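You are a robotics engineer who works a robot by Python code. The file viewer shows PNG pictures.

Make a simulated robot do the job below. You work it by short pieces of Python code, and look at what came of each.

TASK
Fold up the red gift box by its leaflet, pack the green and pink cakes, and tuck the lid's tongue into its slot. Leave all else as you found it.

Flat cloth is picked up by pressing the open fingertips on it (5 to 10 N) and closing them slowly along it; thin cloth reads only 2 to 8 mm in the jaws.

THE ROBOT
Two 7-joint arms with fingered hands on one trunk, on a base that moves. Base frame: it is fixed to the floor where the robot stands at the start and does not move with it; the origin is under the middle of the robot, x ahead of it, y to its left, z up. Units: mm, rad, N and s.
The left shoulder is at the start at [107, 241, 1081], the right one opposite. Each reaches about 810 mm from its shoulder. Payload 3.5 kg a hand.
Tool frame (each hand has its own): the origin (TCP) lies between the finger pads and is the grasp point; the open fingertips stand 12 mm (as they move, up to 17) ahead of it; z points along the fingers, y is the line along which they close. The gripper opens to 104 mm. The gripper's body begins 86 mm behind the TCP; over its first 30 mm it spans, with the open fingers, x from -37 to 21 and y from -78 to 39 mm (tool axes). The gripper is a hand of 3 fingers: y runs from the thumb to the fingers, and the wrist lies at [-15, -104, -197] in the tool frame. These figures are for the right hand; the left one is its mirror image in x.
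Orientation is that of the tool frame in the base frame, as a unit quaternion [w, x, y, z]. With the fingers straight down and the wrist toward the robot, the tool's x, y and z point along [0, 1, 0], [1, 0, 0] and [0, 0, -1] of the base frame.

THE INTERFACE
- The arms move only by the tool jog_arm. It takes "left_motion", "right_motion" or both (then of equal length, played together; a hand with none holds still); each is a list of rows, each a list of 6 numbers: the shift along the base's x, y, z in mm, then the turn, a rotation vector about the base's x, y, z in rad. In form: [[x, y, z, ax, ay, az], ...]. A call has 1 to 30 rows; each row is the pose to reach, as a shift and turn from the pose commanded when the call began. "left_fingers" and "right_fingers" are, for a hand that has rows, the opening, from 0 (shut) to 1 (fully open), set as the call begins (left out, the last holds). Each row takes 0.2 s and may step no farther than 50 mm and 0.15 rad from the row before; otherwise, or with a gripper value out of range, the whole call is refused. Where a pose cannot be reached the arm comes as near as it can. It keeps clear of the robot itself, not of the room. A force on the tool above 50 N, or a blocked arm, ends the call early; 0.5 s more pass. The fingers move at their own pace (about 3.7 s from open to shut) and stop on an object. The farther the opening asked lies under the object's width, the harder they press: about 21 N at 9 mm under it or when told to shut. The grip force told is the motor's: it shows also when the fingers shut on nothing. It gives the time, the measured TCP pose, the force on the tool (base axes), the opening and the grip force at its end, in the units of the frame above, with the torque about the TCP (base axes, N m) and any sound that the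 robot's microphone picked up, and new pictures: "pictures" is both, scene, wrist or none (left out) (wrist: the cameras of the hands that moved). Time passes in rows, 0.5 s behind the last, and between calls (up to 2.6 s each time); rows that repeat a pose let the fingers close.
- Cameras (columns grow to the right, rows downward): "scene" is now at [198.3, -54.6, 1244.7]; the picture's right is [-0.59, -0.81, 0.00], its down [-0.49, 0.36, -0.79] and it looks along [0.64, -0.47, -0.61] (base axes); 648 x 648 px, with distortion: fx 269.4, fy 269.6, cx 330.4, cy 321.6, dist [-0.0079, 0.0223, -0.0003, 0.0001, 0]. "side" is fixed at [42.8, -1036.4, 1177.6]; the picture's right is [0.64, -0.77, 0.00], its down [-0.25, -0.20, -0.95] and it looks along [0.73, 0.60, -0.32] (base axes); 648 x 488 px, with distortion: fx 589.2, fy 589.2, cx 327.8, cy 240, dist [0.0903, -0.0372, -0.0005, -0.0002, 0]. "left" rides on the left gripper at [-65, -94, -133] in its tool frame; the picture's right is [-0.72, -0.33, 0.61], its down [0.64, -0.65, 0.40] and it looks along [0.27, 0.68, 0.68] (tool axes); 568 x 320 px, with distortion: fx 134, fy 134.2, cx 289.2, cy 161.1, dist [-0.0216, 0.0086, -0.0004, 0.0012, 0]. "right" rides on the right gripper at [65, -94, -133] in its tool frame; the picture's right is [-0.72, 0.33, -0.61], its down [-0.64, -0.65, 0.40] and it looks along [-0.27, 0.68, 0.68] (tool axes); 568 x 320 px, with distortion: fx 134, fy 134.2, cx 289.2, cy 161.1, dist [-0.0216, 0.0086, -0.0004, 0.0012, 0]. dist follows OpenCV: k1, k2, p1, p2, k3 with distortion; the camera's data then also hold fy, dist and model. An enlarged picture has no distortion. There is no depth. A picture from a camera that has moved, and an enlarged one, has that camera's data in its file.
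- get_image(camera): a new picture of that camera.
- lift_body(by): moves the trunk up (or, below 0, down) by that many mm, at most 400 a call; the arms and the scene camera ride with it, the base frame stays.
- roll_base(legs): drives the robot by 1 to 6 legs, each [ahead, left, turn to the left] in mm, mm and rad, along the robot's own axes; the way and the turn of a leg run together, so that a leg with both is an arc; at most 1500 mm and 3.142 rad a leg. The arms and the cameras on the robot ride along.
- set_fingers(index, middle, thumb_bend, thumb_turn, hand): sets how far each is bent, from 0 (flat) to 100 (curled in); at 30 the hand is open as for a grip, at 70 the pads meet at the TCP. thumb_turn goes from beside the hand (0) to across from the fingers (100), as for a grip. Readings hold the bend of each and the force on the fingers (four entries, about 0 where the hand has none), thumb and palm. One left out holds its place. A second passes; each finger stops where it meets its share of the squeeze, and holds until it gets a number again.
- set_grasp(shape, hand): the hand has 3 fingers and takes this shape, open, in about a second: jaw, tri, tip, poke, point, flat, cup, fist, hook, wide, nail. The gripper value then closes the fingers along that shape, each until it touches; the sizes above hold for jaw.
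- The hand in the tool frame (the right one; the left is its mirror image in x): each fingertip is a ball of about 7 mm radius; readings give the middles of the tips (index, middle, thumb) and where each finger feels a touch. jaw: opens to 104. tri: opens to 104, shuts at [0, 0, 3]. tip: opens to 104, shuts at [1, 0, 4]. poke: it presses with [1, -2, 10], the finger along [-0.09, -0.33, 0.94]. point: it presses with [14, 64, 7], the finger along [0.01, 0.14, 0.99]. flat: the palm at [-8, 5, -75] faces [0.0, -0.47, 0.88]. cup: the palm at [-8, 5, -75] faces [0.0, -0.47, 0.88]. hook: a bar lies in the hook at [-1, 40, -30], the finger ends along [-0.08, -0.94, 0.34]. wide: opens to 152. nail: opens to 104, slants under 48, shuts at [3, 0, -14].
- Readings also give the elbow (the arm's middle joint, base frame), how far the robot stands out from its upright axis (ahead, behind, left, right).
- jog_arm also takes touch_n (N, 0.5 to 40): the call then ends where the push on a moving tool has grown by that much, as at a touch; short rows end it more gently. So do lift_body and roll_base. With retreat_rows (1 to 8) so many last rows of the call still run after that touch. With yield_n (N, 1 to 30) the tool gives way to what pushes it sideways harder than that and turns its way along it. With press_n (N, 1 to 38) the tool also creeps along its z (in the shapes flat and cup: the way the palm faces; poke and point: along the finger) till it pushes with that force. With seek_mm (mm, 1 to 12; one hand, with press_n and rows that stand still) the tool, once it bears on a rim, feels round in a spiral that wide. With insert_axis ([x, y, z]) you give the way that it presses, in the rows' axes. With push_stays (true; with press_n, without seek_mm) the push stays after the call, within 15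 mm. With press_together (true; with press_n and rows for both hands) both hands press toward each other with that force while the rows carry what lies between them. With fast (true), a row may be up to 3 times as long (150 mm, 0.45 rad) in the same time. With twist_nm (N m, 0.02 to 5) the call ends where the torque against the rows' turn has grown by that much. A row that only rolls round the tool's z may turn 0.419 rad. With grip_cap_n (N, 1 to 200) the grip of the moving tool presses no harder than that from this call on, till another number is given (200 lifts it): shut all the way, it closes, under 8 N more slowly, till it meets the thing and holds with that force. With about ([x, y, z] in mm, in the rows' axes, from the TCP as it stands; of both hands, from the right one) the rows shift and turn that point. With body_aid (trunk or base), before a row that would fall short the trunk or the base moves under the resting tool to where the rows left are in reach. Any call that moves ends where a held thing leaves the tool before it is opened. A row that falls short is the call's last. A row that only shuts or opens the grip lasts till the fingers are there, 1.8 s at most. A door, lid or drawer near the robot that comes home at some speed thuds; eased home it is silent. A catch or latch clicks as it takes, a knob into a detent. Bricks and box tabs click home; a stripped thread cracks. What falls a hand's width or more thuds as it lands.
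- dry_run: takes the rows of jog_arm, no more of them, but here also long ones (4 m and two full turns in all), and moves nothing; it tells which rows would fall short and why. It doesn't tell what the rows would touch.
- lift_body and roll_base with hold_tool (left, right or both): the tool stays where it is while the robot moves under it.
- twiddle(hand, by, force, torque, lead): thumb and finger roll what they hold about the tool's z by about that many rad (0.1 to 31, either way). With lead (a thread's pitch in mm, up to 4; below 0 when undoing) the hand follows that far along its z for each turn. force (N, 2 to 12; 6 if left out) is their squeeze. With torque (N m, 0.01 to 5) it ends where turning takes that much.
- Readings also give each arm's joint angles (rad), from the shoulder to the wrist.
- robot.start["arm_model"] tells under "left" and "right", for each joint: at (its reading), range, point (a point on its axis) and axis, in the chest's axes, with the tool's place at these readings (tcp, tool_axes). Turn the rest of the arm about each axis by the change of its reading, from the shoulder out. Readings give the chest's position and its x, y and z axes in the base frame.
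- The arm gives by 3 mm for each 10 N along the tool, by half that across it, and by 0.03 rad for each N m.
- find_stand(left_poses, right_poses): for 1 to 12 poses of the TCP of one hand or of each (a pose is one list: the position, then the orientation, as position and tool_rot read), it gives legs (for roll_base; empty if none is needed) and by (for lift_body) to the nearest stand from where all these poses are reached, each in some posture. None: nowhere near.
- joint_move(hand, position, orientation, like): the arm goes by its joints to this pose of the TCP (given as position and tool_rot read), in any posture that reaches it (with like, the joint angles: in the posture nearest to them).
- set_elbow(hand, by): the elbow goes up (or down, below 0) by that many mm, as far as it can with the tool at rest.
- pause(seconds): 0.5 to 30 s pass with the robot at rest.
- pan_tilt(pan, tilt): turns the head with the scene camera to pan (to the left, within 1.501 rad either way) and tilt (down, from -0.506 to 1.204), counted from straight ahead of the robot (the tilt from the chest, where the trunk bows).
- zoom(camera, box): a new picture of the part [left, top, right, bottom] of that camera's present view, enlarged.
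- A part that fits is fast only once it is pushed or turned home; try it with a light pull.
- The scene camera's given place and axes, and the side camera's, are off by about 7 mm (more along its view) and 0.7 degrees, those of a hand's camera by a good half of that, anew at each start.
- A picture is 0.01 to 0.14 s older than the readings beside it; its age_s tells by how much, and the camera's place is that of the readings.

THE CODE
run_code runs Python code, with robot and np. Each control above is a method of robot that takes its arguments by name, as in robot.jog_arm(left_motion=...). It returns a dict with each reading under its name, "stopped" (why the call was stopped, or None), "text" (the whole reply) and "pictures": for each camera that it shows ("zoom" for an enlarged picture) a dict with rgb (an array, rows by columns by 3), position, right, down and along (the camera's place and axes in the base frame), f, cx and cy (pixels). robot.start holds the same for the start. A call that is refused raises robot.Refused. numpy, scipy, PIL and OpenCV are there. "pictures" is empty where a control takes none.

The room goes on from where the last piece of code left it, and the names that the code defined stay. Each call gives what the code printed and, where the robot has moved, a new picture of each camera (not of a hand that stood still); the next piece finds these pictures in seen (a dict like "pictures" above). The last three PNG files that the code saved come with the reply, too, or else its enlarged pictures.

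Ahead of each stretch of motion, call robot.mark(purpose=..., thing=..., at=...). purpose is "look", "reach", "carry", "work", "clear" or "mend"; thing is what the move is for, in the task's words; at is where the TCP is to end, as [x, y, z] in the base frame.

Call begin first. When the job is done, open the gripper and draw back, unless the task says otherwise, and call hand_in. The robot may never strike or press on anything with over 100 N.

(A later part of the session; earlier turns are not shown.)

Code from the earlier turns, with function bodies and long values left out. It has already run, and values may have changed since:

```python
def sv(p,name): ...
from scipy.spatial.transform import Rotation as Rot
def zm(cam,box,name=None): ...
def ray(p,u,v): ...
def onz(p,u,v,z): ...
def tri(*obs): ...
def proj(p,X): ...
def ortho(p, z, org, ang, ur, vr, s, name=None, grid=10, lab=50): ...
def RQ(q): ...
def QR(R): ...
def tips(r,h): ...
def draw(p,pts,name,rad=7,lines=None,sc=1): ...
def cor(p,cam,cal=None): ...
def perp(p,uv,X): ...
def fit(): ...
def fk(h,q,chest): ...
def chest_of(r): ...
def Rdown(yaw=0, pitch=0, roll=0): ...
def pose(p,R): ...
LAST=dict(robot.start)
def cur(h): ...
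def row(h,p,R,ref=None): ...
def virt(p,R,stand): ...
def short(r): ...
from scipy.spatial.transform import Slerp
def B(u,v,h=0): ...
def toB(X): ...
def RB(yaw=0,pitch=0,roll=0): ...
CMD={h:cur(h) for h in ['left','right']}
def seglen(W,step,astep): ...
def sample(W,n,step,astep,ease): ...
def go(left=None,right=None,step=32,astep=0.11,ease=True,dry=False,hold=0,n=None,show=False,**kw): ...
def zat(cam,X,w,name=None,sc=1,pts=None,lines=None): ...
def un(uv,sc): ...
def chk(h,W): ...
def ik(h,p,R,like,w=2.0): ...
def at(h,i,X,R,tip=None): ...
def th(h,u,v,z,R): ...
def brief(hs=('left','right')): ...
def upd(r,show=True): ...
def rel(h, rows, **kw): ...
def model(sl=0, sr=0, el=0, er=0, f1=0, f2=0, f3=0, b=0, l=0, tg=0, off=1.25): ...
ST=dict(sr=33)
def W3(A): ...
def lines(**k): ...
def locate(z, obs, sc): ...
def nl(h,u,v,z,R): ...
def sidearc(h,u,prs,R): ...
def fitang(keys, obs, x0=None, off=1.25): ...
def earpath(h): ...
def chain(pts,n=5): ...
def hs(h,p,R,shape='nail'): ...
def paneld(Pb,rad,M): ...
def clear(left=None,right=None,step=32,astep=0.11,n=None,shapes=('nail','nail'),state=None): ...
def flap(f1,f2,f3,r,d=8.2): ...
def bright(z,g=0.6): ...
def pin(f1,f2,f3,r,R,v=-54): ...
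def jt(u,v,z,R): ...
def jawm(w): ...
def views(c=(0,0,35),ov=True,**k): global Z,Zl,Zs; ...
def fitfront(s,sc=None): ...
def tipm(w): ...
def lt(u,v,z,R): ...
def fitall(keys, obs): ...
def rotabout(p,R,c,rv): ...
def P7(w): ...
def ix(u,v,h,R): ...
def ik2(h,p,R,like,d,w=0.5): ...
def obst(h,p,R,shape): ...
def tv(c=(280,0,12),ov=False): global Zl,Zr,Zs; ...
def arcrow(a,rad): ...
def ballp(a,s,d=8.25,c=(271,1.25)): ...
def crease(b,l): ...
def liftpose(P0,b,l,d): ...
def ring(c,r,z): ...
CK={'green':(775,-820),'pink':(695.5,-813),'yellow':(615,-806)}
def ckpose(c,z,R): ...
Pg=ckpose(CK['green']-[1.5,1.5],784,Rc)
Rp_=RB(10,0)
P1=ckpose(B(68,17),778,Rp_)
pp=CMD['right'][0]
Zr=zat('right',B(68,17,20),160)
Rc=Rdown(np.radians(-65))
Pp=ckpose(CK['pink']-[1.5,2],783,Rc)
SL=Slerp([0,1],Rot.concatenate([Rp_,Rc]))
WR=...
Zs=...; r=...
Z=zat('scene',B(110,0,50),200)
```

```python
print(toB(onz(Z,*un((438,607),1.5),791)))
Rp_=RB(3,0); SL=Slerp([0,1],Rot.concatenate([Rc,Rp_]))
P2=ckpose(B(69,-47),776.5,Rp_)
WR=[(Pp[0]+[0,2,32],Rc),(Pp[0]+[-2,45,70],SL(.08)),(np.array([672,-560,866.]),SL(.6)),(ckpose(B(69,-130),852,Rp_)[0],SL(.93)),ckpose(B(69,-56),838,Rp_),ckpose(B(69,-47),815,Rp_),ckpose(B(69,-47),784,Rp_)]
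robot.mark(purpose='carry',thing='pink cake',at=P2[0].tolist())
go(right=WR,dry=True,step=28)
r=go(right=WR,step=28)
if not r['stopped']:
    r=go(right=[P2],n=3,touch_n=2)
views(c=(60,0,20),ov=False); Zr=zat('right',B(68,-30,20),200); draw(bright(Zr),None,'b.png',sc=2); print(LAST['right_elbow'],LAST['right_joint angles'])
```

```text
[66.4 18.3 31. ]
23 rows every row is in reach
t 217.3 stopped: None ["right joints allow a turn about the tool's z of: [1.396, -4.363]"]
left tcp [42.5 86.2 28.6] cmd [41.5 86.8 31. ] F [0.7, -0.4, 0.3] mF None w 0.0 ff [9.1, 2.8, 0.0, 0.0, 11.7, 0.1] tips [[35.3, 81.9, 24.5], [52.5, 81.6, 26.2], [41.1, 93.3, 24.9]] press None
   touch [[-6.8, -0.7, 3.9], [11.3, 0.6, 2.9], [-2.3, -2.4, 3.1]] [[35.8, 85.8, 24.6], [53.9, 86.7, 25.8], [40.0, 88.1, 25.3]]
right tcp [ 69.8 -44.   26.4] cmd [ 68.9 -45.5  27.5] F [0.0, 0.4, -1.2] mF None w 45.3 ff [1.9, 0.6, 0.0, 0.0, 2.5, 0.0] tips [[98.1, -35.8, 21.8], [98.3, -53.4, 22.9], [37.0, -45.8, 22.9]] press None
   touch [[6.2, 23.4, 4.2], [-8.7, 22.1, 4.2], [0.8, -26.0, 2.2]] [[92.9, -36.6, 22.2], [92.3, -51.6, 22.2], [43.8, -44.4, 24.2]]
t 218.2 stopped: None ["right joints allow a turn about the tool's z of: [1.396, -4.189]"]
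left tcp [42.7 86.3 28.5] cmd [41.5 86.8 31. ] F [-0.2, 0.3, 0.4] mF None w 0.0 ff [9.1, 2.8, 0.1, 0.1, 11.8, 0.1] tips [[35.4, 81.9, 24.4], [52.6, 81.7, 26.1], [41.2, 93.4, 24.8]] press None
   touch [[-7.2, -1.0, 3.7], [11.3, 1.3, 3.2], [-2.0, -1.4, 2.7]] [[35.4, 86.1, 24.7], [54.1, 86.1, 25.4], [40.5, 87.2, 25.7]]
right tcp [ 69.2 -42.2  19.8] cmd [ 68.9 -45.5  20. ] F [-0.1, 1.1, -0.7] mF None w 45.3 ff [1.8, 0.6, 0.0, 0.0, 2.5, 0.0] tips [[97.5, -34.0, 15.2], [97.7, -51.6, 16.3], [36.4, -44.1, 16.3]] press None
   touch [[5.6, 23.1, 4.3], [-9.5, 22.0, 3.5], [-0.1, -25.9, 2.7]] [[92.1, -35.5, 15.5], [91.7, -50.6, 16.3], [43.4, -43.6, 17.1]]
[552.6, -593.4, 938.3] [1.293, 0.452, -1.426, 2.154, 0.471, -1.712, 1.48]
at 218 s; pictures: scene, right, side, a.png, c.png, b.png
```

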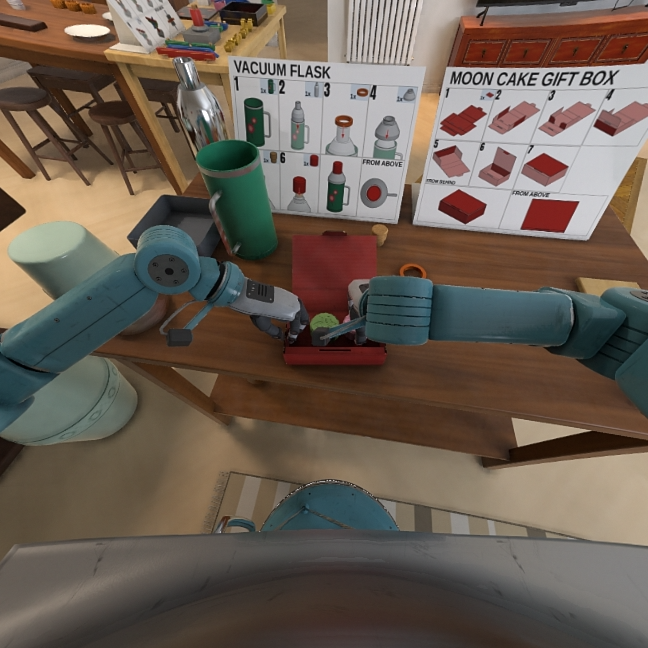

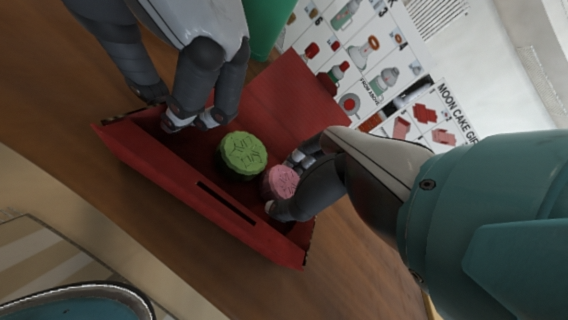

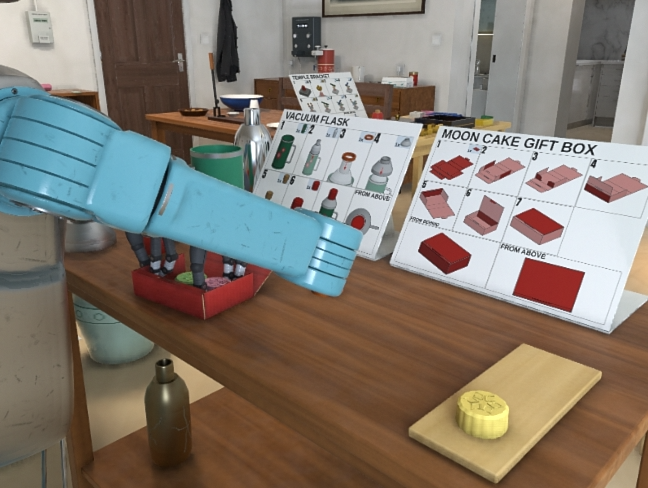

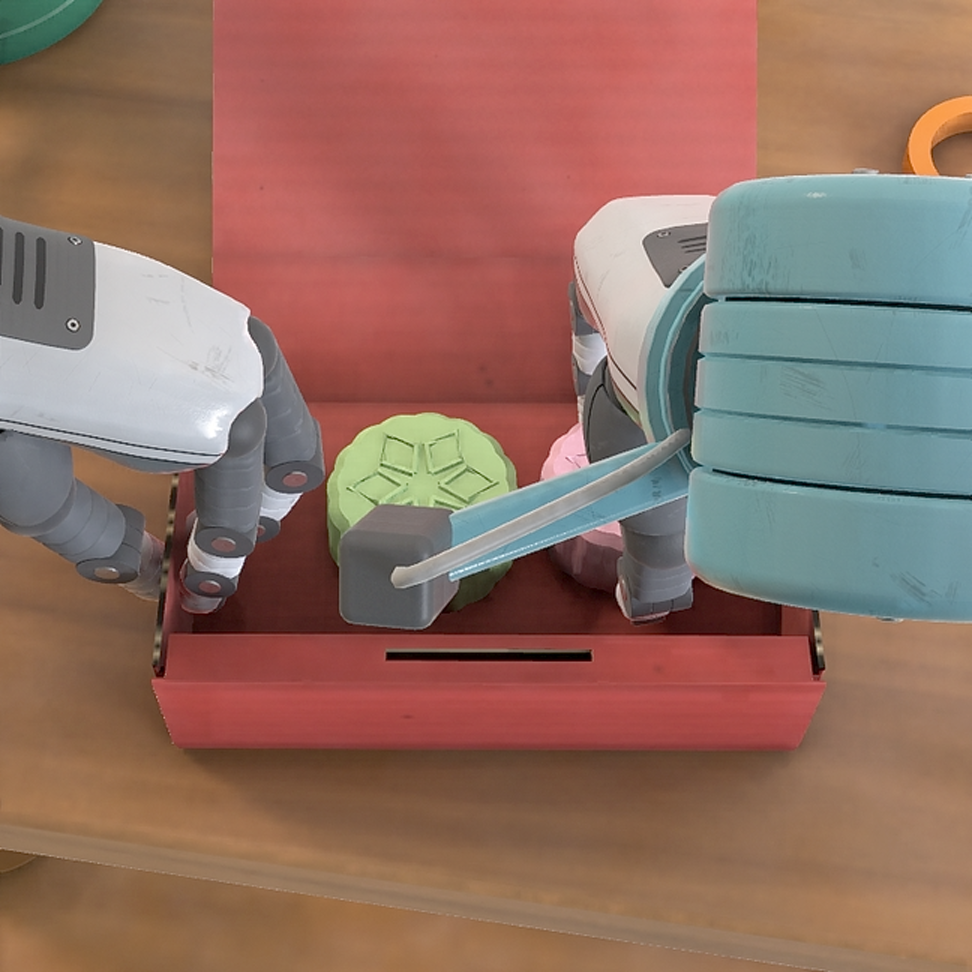

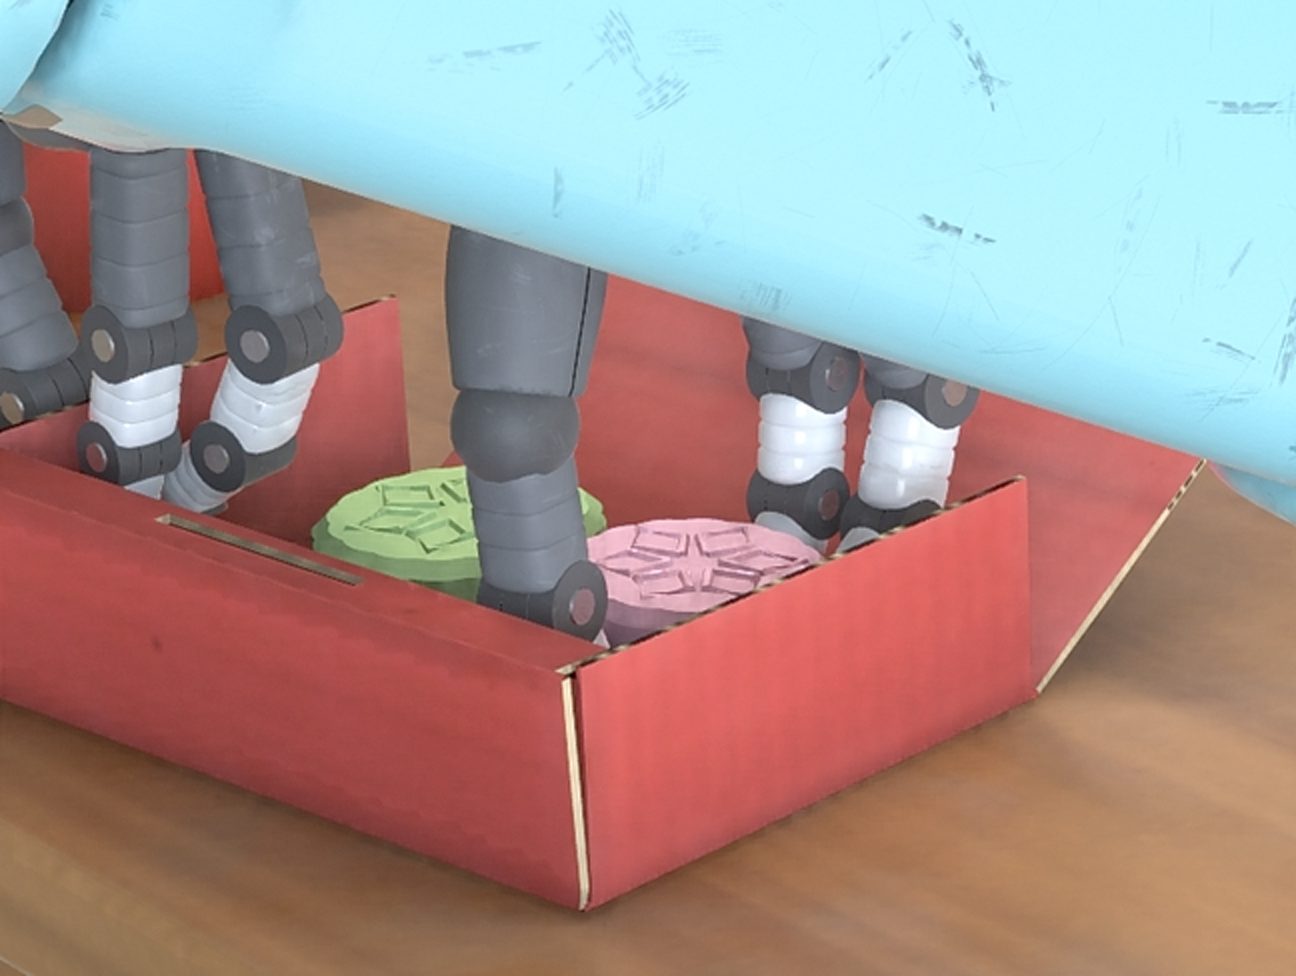

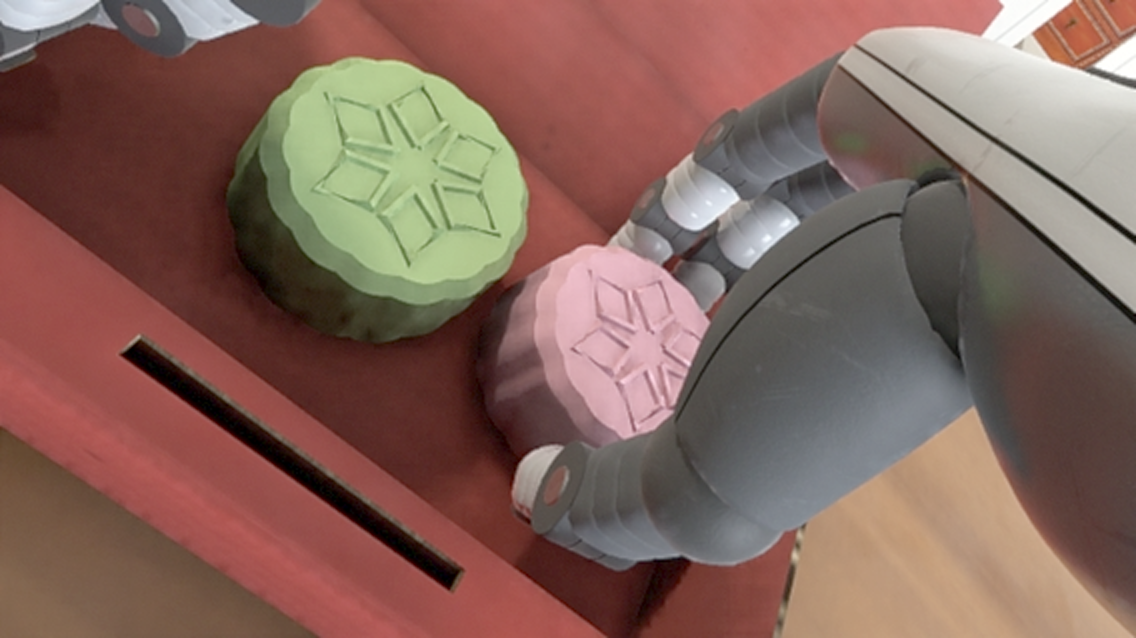

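```python
def onplane_tool(z,uv,sc,x,h='right'):
    p,R=cur(h); o_,d=ray(z,*un(uv,sc)); o_=R.inv().apply(o_-p); d=R.inv().apply(d); return (o_+d*(x-o_[0])/d[0]).round(1)
print(LAST['right_fingertips'],LAST['right_bend'])
for n,uv,x in (('iDIP',(832,504),-1),('iPIP',(840,373),-1),('mDIP',(921,520),-19),('mPIP',(953,387),-21),('tIP',(582,606),-9)): print(n,onplane_tool(Zs,uv,2,x))
print('iDIP',onplane_tool(Zr,(641,204),2,13),'tIP',onplane_tool(Zr,(556,483),2,9))
robot.mark(purpose='clear',thing='pink cake',at=B(75,-42,80).tolist())
r=go(right=[CMD['right']],n=1,right_fingers=0.63)
Zs=zat('side',B(80,-45,45),90); draw(bright(Zs,.7),tips(LAST,'right'),'a.png',sc=2)
Zl=zat('left',B(80,-45,45),140); draw(bright(Zl),tips(LAST,'right'),'b.png',sc=2)
```

```text
[[6.8, 28.6, 4.6], [-10.8, 28.0, 3.4], [-0.3, -32.9, 3.5]] [54.0, 54.0, 50.0, 100.0]
iDIP [ -1.   38.1 -12.5]
iPIP [ -1.   42.1 -38.2]
mDIP [-19.   43.1 -11.6]
mPIP [-21.   51.6 -36.6]
tIP [ -9.  -37.9 -19.9]
iDIP [13.  34.3 -8.2] tIP [  9.  -45.8 -23.2]
t 219.8 stopped: None ["right joints allow a turn about the tool's z of: [1.396, -4.189]"]
left tcp [42.6 86.3 28.5] cmd [41.5 86.8 31. ] F [-1.2, 1.7, -0.2] mF [-0.11, -0.29, -0.03] w 0.0 ff [9.0, 2.7, 0.0, 0.1, 11.8, 0.0] tips [[35.3, 82.0, 24.4], [52.5, 81.7, 26.1], [41.1, 93.4, 24.8]] press None
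   touch [[-6.3, -1.3, 4.2], [11.0, 1.0, 3.4], [-2.0, -2.4, 3.0]] [[36.2, 86.5, 24.2], [53.6, 86.3, 25.2], [40.3, 88.2, 25.3]]
right tcp [ 69.3 -42.2  19.8] cmd [ 68.9 -45.5  20. ] F [0.1, -0.2, 0.2] mF [-0.05, -0.21, -0.2] w 63.5 ff [0.0, 0.1, 0.0, 0.1, 0.0, 0.0] tips [[108.3, -34.6, 15.5], [108.9, -52.4, 16.3], [28.4, -44.5, 17.6]] press None
at 220 s; pictures: scene, right, side, a.png, b.png
```

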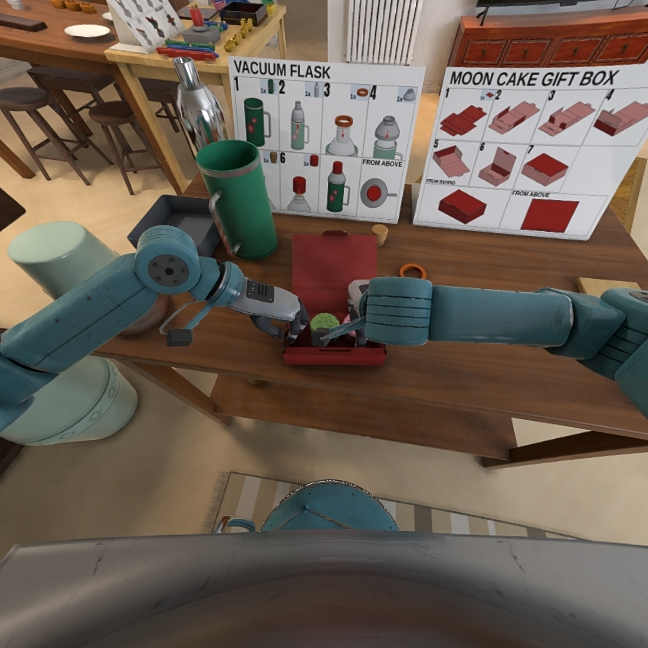

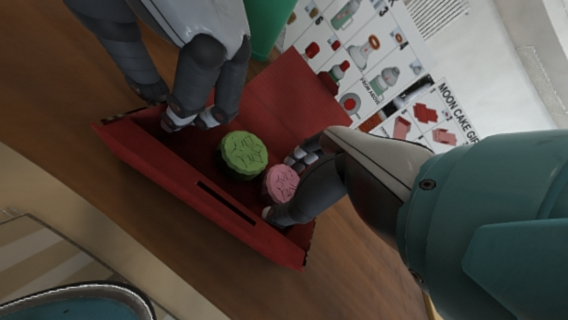

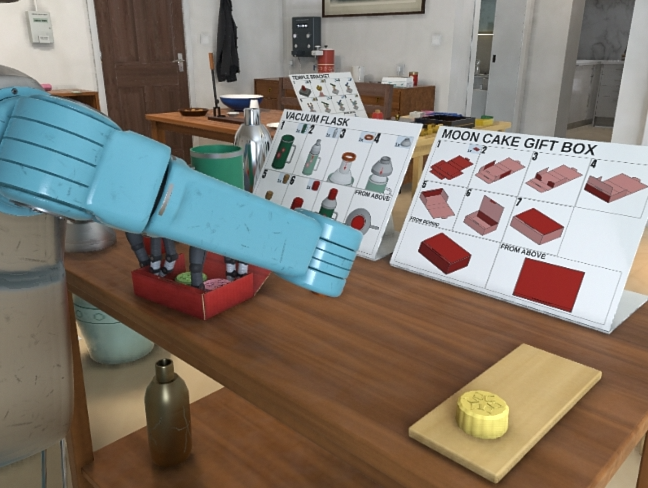

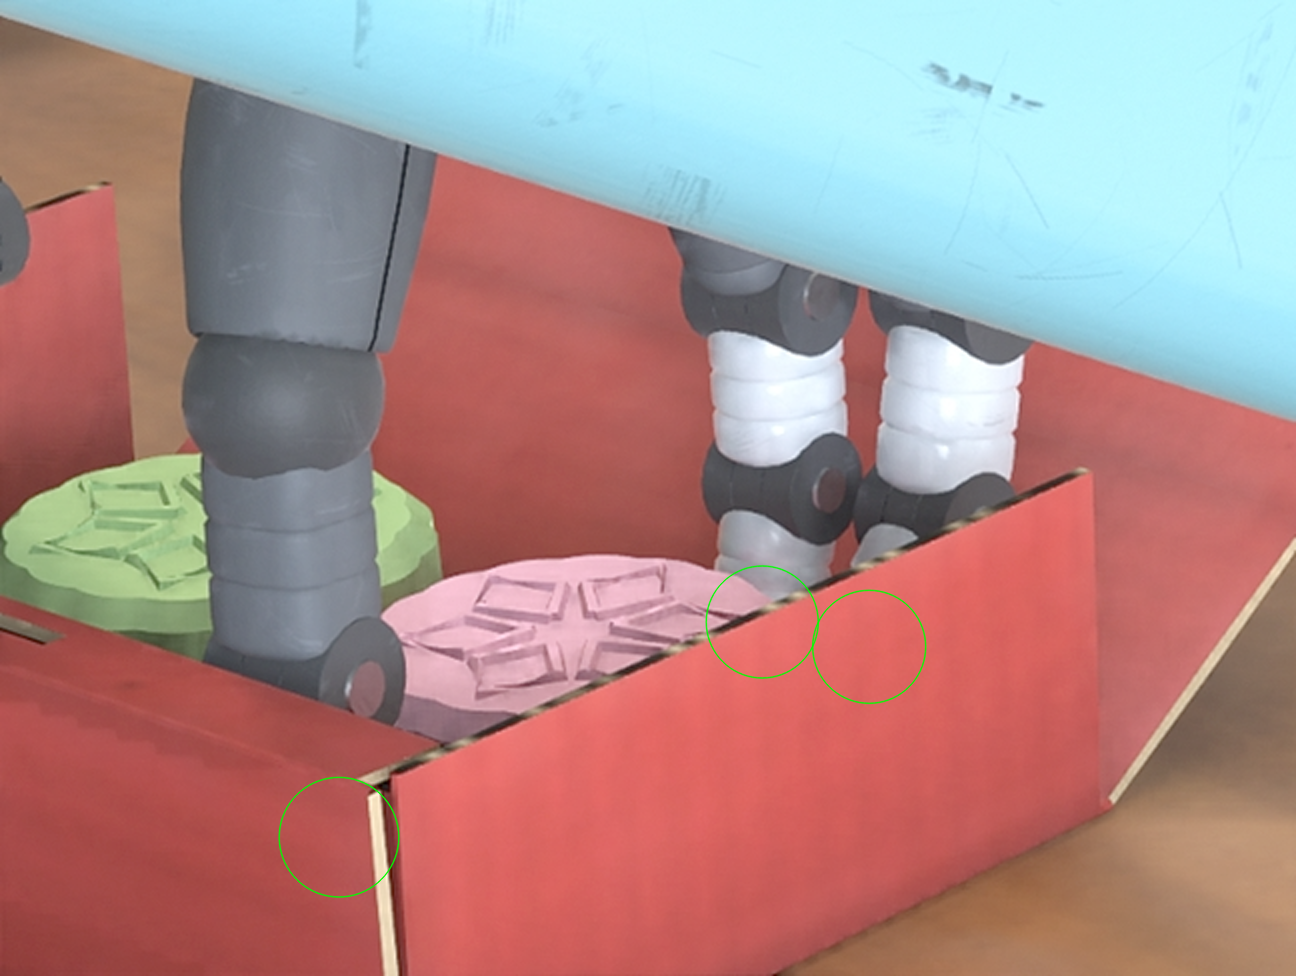

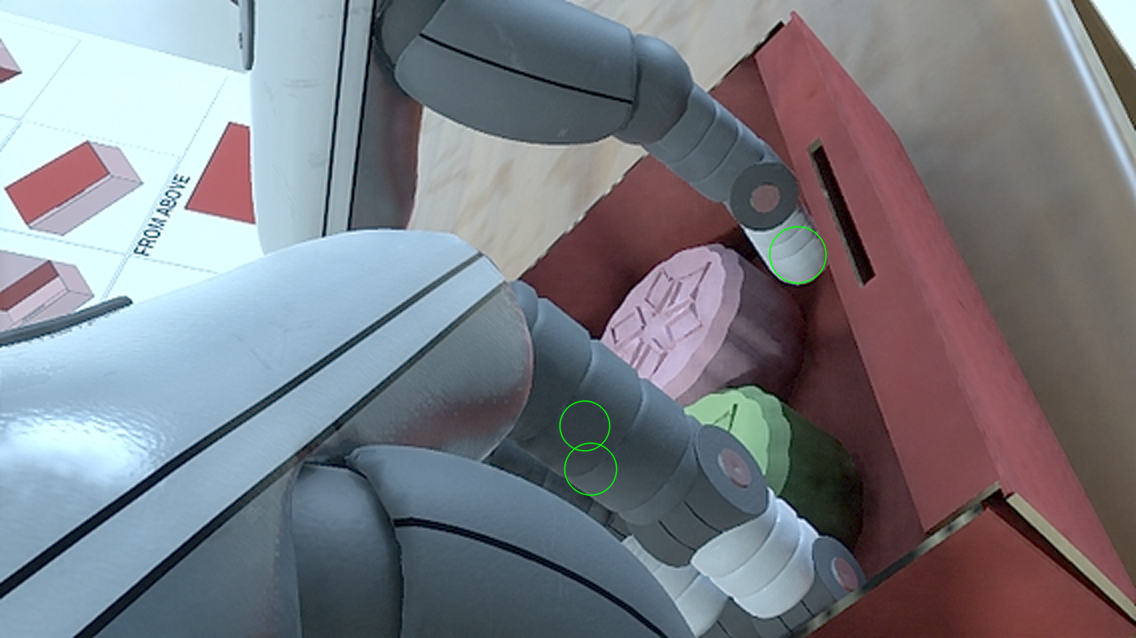

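```python
def ft(u,v,h,R,w): return at('right',0,B(u,v,h),R,(-2.3,w*52+7.3,4))
def lidball(b,l,s,d=8.25):
    b_,t=np.radians([b,b+l]); return np.array([115+47*np.cos(b_)+s*np.cos(t)+d*np.sin(t),1.25+47*np.sin(b_)+s*np.sin(t)-d*np.cos(t)])
def lp(b,l,s,pitch,w,yaw=4,v=-12,roll=0):
    c=lidball(b,l,s); return ft(c[0],v,c[1],RB(yaw,pitch,roll),w)
Rh=RB(4,-10)
WA=[(B(70,-44,48),RB(3,0)),(B(95,-38,85),RB(3,-2)),ft(215,-18,122,RB(4,-8),.35),ft(255,-12,120,Rh,.35),ft(267,-12,100,Rh,.35),ft(265,-12,76,Rh,.35),ft(252,-12,62,Rh,.35)]
WB=[lp(32,0,100,-10,.35),lp(40,4,99.5,-10,.35),lp(51,10,98,-8,.35),lp(60,16,96.5,-5,.35),lp(68,23,95,-1,.35),lp(73,32,94,3,.35)]
WC=[lp(77,43,92.5,7,.45),lp(80,56,91,12,.55,6),lp(82,70,89.5,16,.55,8),lp(84,83,88,20,.55,10),lp(90,90,86.5,20,.55,10)]
chk('right',WA+WB+WC)
q=np.array(LAST['right_joint angles'])
for w in WA+WB+WC:
    (a,ra),(b,rb)=hs('left',*cur('left'),jawm(3)),hs('right',*w,jawm(45)); D=np.linalg.norm(a[:,None]-b[None],axis=2)-ra[:,None]-rb[None]
    q,e=ik('right',*w,q,0.5); print(toB(w[0]).round(0),round(D.min()),q.round(2),round(e,1),obst('right',*w,jawm(45)))
clear(right=WA,shapes=(jawm(3),jawm(37)),step=20)
```

```text
right hand would fall short: row 17, 18 (row 17: the arm would meet the robot's body; short by 22.0 mm and 0.07 rad; the last pose is in reach with the trunk moved by 100.0 mm
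[ 70. -44.  48.] 76 [ 1.3  0.5 -1.4  2.2  0.5 -1.8  1.5] 0.0 135
[ 95. -38.  85.] 75 [ 1.4  0.4 -1.3  2.1  0.7 -1.8  1.4] 0.0 139
[190. -17. 130.] 114 [ 1.6  0.2 -1.2  1.6  0.8 -1.7  1.1] 0.0 138
[230. -11. 128.] 131 [ 1.6  0.1 -1.2  1.3  0.9 -1.6  0.9] 0.0 117
[242. -11. 108.] 129 [ 1.6  0.1 -1.2  1.2  0.9 -1.5  0.9] 0.0 99
[240. -11.  84.] 117 [ 1.6  0.1 -1.2  1.2  0.8 -1.5  0.9] 0.0 89
[227. -11.  70.] 104 [ 1.5  0.2 -1.2  1.3  0.8 -1.5  1. ] 0.0 89
[220. -11.  81.] 103 [ 1.5  0.2 -1.2  1.4  0.8 -1.5  1. ] 0.0 98
[204. -11. 103.] 105 [ 1.6  0.2 -1.2  1.4  0.8 -1.6  1. ] 0.0 118
[175. -11. 127.] 98 [ 1.6  0.2 -1.2  1.6  0.8 -1.7  1.1] 0.0 150
[145. -11. 140.] 82 [ 1.6  0.3 -1.2  1.8  0.8 -1.8  1.2] 0.0 168
[114. -11. 144.] 70 [ 1.5  0.3 -1.2  2.   0.8 -1.9  1.3] 0.0 183
[ 87. -11. 142.] 66 [ 1.5  0.3 -1.2  2.1  0.7 -1.9  1.4] 0.0 193
[ 55. -12. 132.] 59 [ 1.5  0.3 -1.3  2.3  0.6 -2.   1.5] 0.0 204
[ 27. -13. 113.] 50 [ 1.5  0.3 -1.5  2.4  0.5 -2.   1.7] 0.0 212
[ 11. -15.  91.] 47 [ 1.5  0.3 -1.6  2.5  0.3 -2.   1.7] 0.0 214
[  1. -16.  67.] 44 [ 1.5  0.3 -1.8  2.5  0.1 -2.   1.8] 0.0 214
[ -6. -16.  48.] 44 [ 1.4  0.3 -1.9  2.5  0.1 -2.   1.8] 0.0 214
 0 hands 67  | right [ 69. -45.  31.] [('floor', 17), ('inner', 18)]
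 1 hands 75  | right [ 70. -44.  45.] [('top', 22), ('inner', 22)]
 2 hands 76  | right [ 78. -42.  60.] [('sideR', 27), ('inner', 34)]
 3 hands 75  | right [ 89. -39.  76.] [('sideR', 37), ('inner', 50)]
 4 hands 75  | right [105. -36.  89.] [('sideR', 50), ('lid', 53)]
 5 hands 81  | right [125. -31.  99.] [('lid', 50), ('back', 58)]
 6 hands 90  | right [147. -27. 109.] [('lid', 47), ('tongue', 49)]
 7 hands 103  | right [169. -22. 119.] [('tongue', 36), ('lid', 44)]
 8 hands 115  | right [190. -17. 130.] [('tongue', 24), ('lid', 41)]
 9 hands 123  | right [213. -14. 129.] [('tongue', 11), ('lid', 30)]
10 hands 130  | right [233. -11. 125.] [('tongue', 13), ('lid', 25)]
11 hands 128  | right [242. -11. 108.] [('tongue', 14), ('lid', 15)]
12 hands 120  | right [241. -11.  91.] [('tongue', 8), ('lid', 8)]
13 hands 111  | right [235. -11.  79.] [('lid', 7), ('tongue', 7)]
14 hands 104  | right [227. -11.  70.] [('tongue', 5), ('lid', 5)]
at 220 s; pictures: scene, side
```

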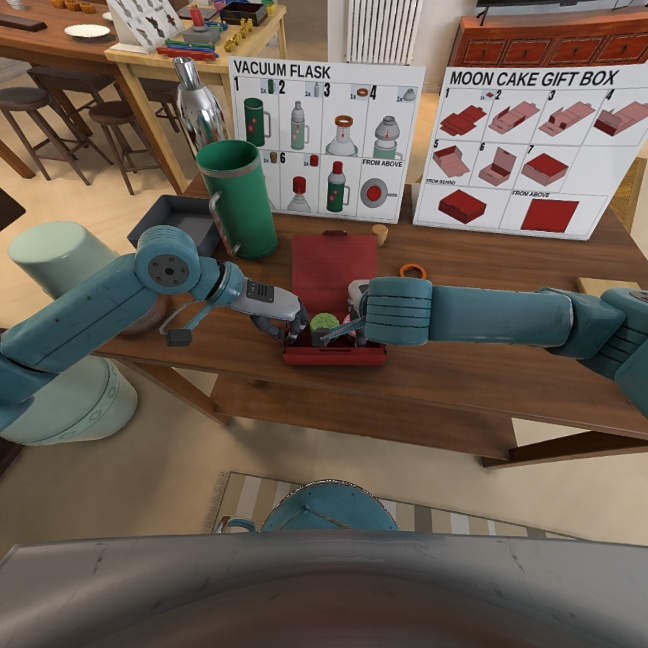

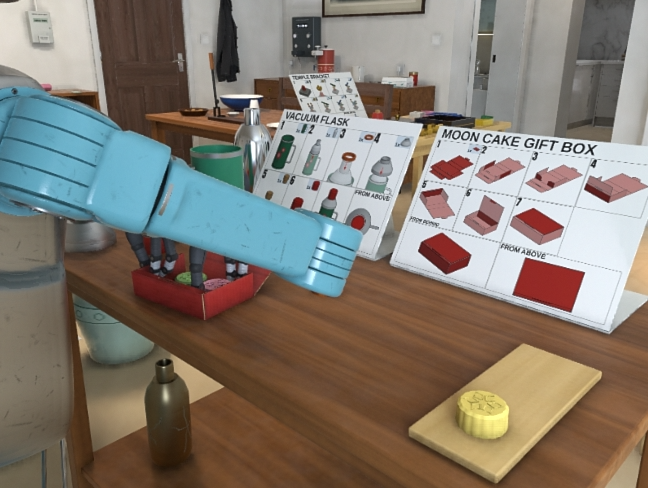

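```python
robot.mark(purpose='reach',thing='lid',at=WA[-1][0].tolist())
r=go(right=WA[:1],n=2,ease=False)
if not r['stopped']: r=go(right=WA[1:],step=18,right_fingers=0.35)
def lv(c,ov=True,ws=110,wr=200):
    global Z,Zs,Zr
    L=lines() if ov else None
    Zs=zat('side',B(*c),ws); draw(bright(Zs,.7),None,'a.png',sc=2,lines=L)
    Zr=zat('right',B(*c),wr); draw(bright(Zr),None,'b.png',sc=2,lines=L)
    Z=zat('scene',B(100,0,50),200); draw(bright(Z,.7),None,'c.png',sc=1.5,lines=L)
lv((245,-12,80))
```

```text
t 220.6 stopped: None ["right joints allow a turn about the tool's z of: [1.396, -4.363]"]
left tcp [42.7 86.3 28.5] cmd [41.5 86.8 31. ] F [0.2, 0.5, 0.6] mF None w 0.0 ff [9.0, 2.7, 0.0, 0.0, 11.8, 0.0] tips [[35.4, 81.9, 24.4], [52.6, 81.7, 26.1], [41.2, 93.4, 24.8]] press None
   touch [[-7.1, -0.9, 3.3], [11.3, 1.5, 2.4], [-1.9, -1.8, 3.3]] [[35.5, 86.1, 25.1], [54.1, 86.0, 26.3], [40.6, 87.6, 25.0]]
right tcp [ 70.2 -41.2  48.2] cmd [ 70. -44.  48.] F [-0.3, 0.6, -0.1] mF None w 63.9 ff [0.1, 0.0, 0.1, 0.0, 0.0, 0.0] tips [[110.2, -33.5, 43.9], [109.8, -51.3, 44.7], [29.3, -43.5, 46.0]] press None
t 224.0 stopped: None ["right joints allow a turn about the tool's z of: [1.047, -1.396]"]
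left tcp [42.6 86.3 28.5] cmd [41.5 86.8 31. ] F [-0.4, -0.1, 0.0] mF None w 0.0 ff [9.1, 2.8, 0.1, 0.0, 11.6, 0.0] tips [[35.3, 82.0, 24.4], [52.5, 81.7, 26.1], [41.1, 93.4, 24.8]] press None
   touch [[-7.1, -0.3, 3.7], [10.9, 1.0, 2.9], [-1.2, -1.3, 2.7]] [[35.5, 85.5, 24.8], [53.5, 86.4, 25.7], [41.2, 87.2, 25.7]]
right tcp [227.2  -8.4  70.2] cmd [227.5 -11.4  70.4] F [-0.4, 0.4, 0.4] mF None w 37.7 ff [0.1, 0.1, 0.0, 0.1, 0.0, 0.1] tips [[251.4, -1.4, 62.2], [252.2, -18.0, 62.2], [201.8, -10.7, 71.9]] press None
at 224 s; pictures: scene, right, side, a.png, b.png, c.png
```

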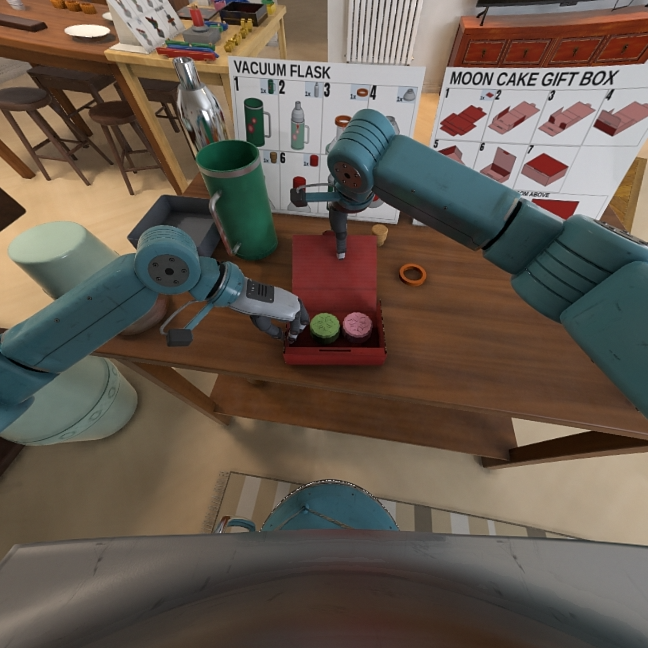

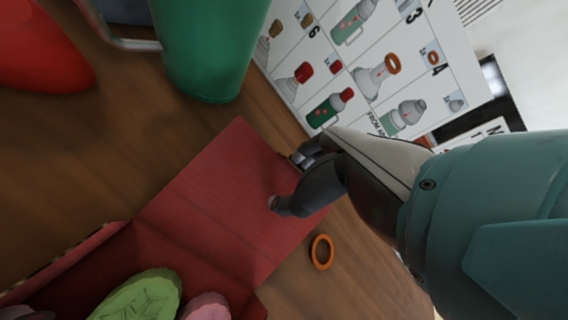

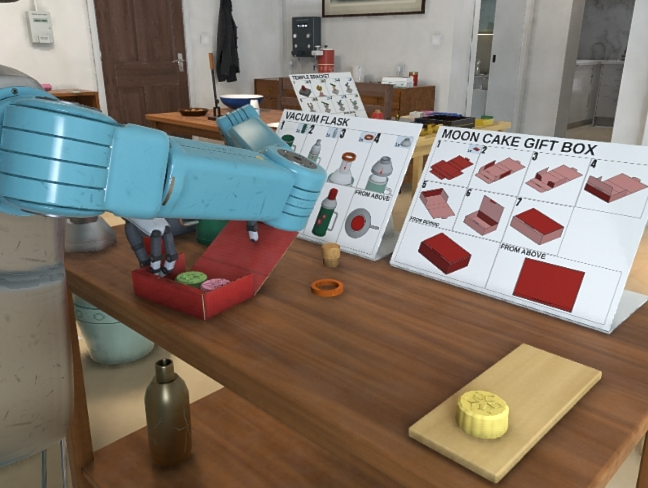

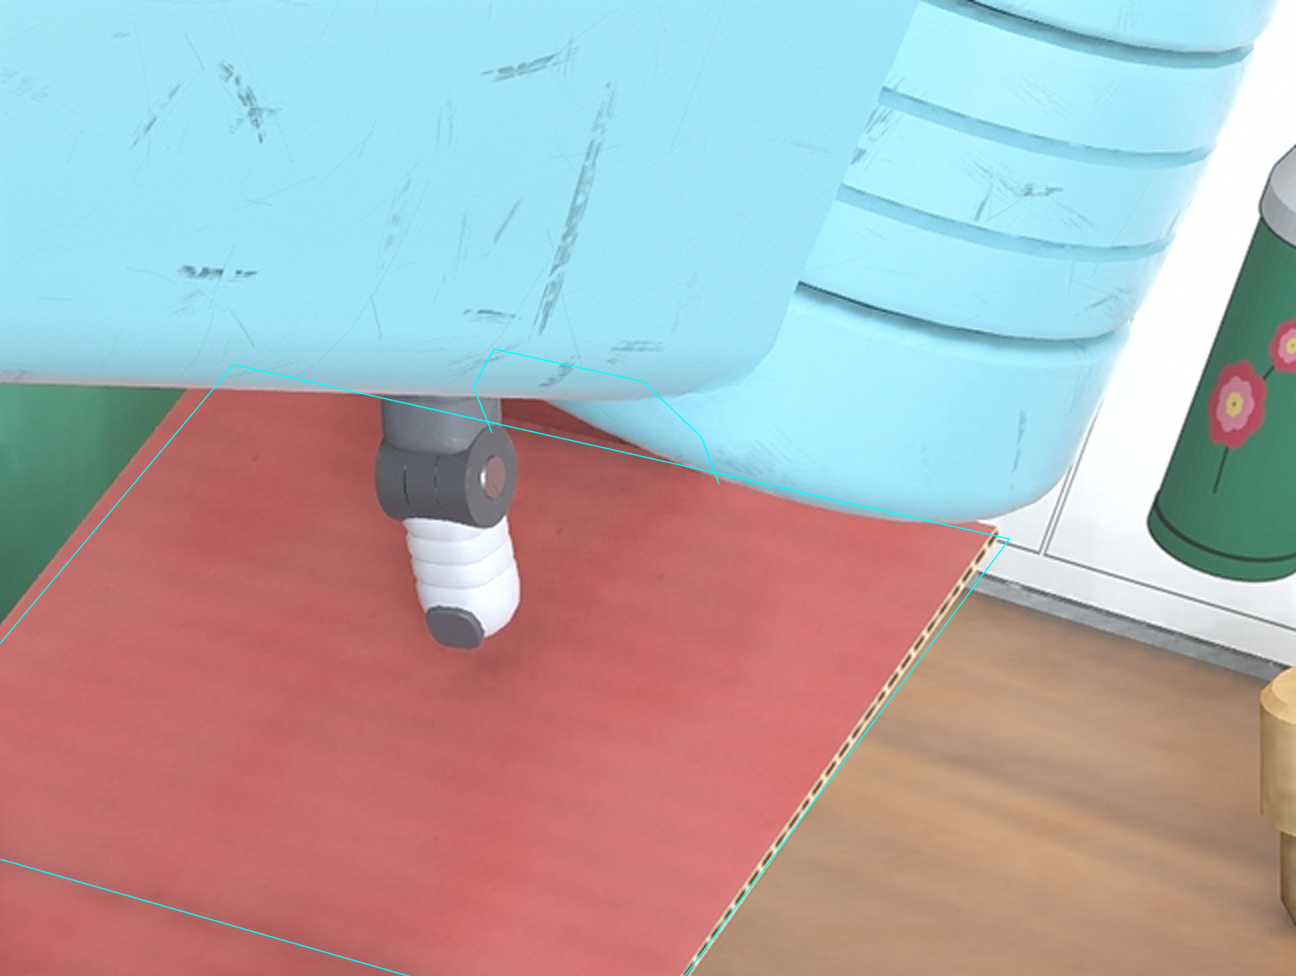

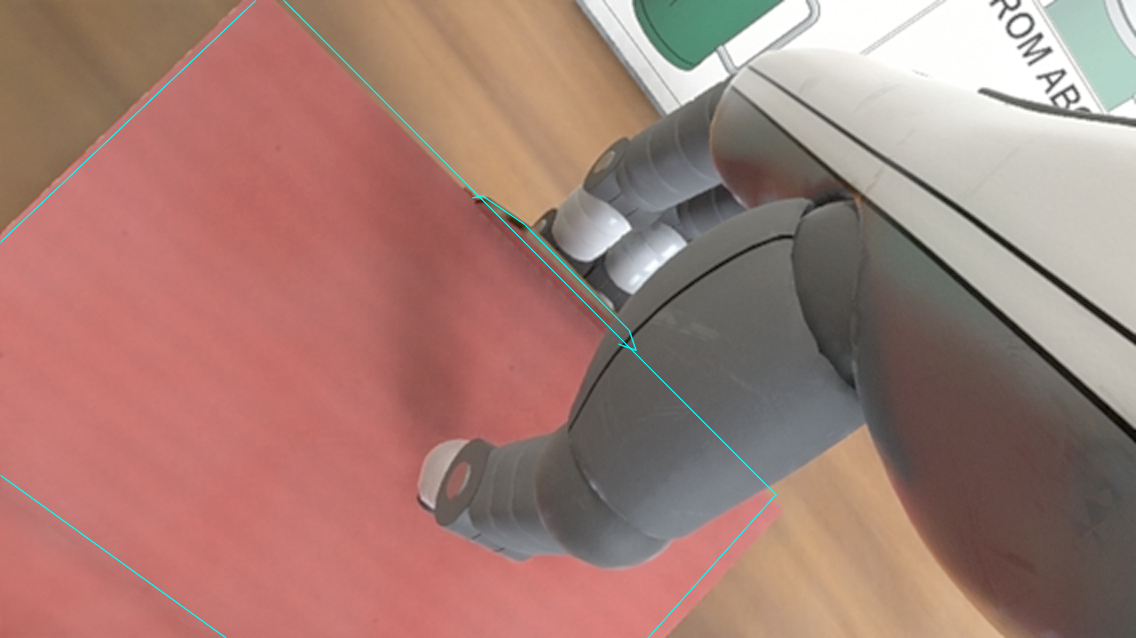

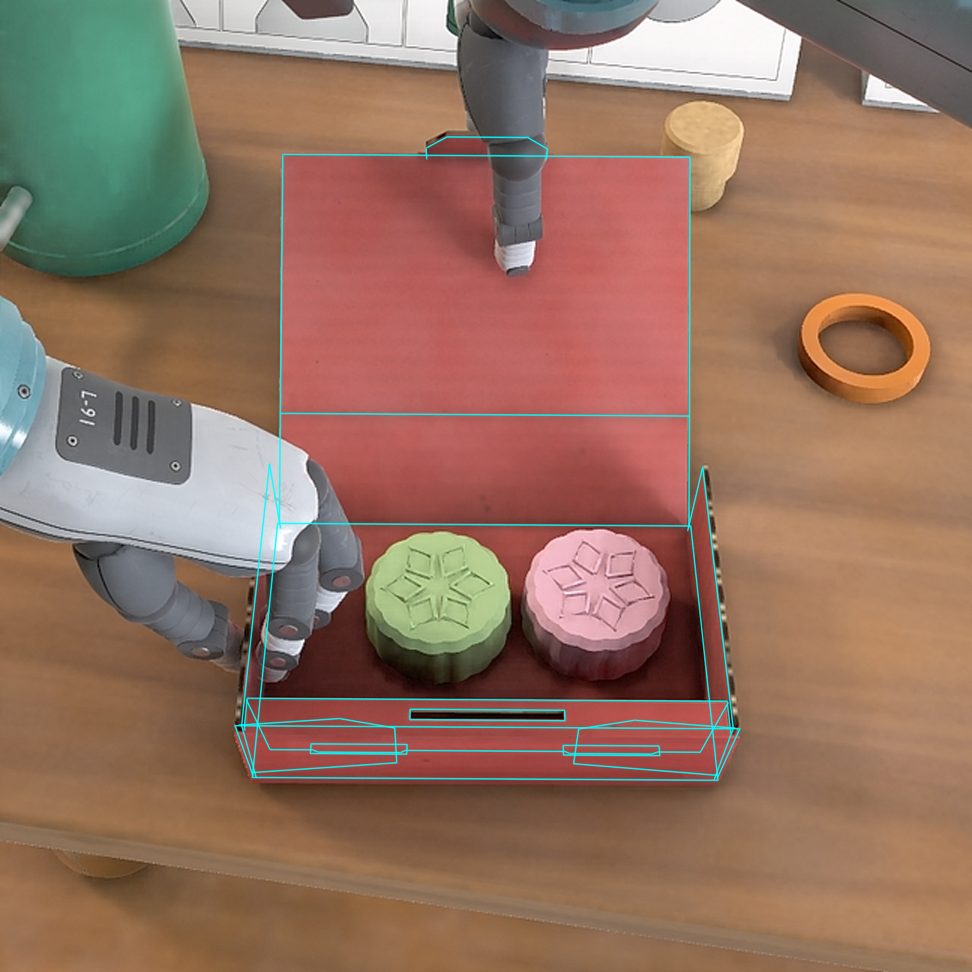

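```python
WB=[lp(33,0,100,-10,.35),lp(40,4,99,-10,.35),lp(51,10,97.5,-8,.35),lp(60,16,96,-5,.35),lp(68,23,94.5,-1,.35),lp(73,31,93.5,3,.35)]
robot.mark(purpose='work',thing='fold the lid over',at=WB[-1][0].tolist())
r=go(right=WB,step=14,hold=2)
ST.update(b=73,l=31,tg=85)
lv((90,-12,100),ws=170,wr=300); print(LAST['right_elbow'],LAST['right_joint angles'])
```

```text
t 226.9 stopped: None ["right joints allow a turn about the tool's z of: [1.571, -4.189]"]
left tcp [42.7 86.4 28.6] cmd [41.5 86.8 31. ] F [0.3, -0.8, -0.6] mF [-0.18, 0.08, -0.11] w 0.0 ff [8.9, 2.8, 0.0, 0.1, 11.6, 0.0] tips [[35.4, 82.0, 24.5], [52.6, 81.8, 26.2], [41.2, 93.5, 24.9]] press None
   touch [[-7.3, -1.2, 4.2], [10.7, 1.7, 3.3], [-1.1, -2.1, 3.0]] [[35.3, 86.4, 24.3], [53.5, 85.7, 25.5], [41.4, 88.1, 25.4]]
right tcp [ 87.5 -12.3 144.4] cmd [ 88.4 -11.5 141.6] F [0.4, -0.2, 0.3] mF [0.47, -0.51, 0.25] w 37.8 ff [0.4, 0.0, 0.1, 0.0, 0.0, 0.1] tips [[112.9, -5.2, 142.2], [113.7, -21.8, 142.1], [62.3, -14.4, 140.3]] press None
   touch [[5.4, 18.9, 3.8], None, None] [[106.1, -5.6, 141.7], None, None]
[595.0, -553.4, 1034.8] [1.644, 0.332, -1.361, 2.124, 0.789, -1.819, 1.532]
at 227 s; pictures: scene, right, side, a.png, b.png, c.png
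```

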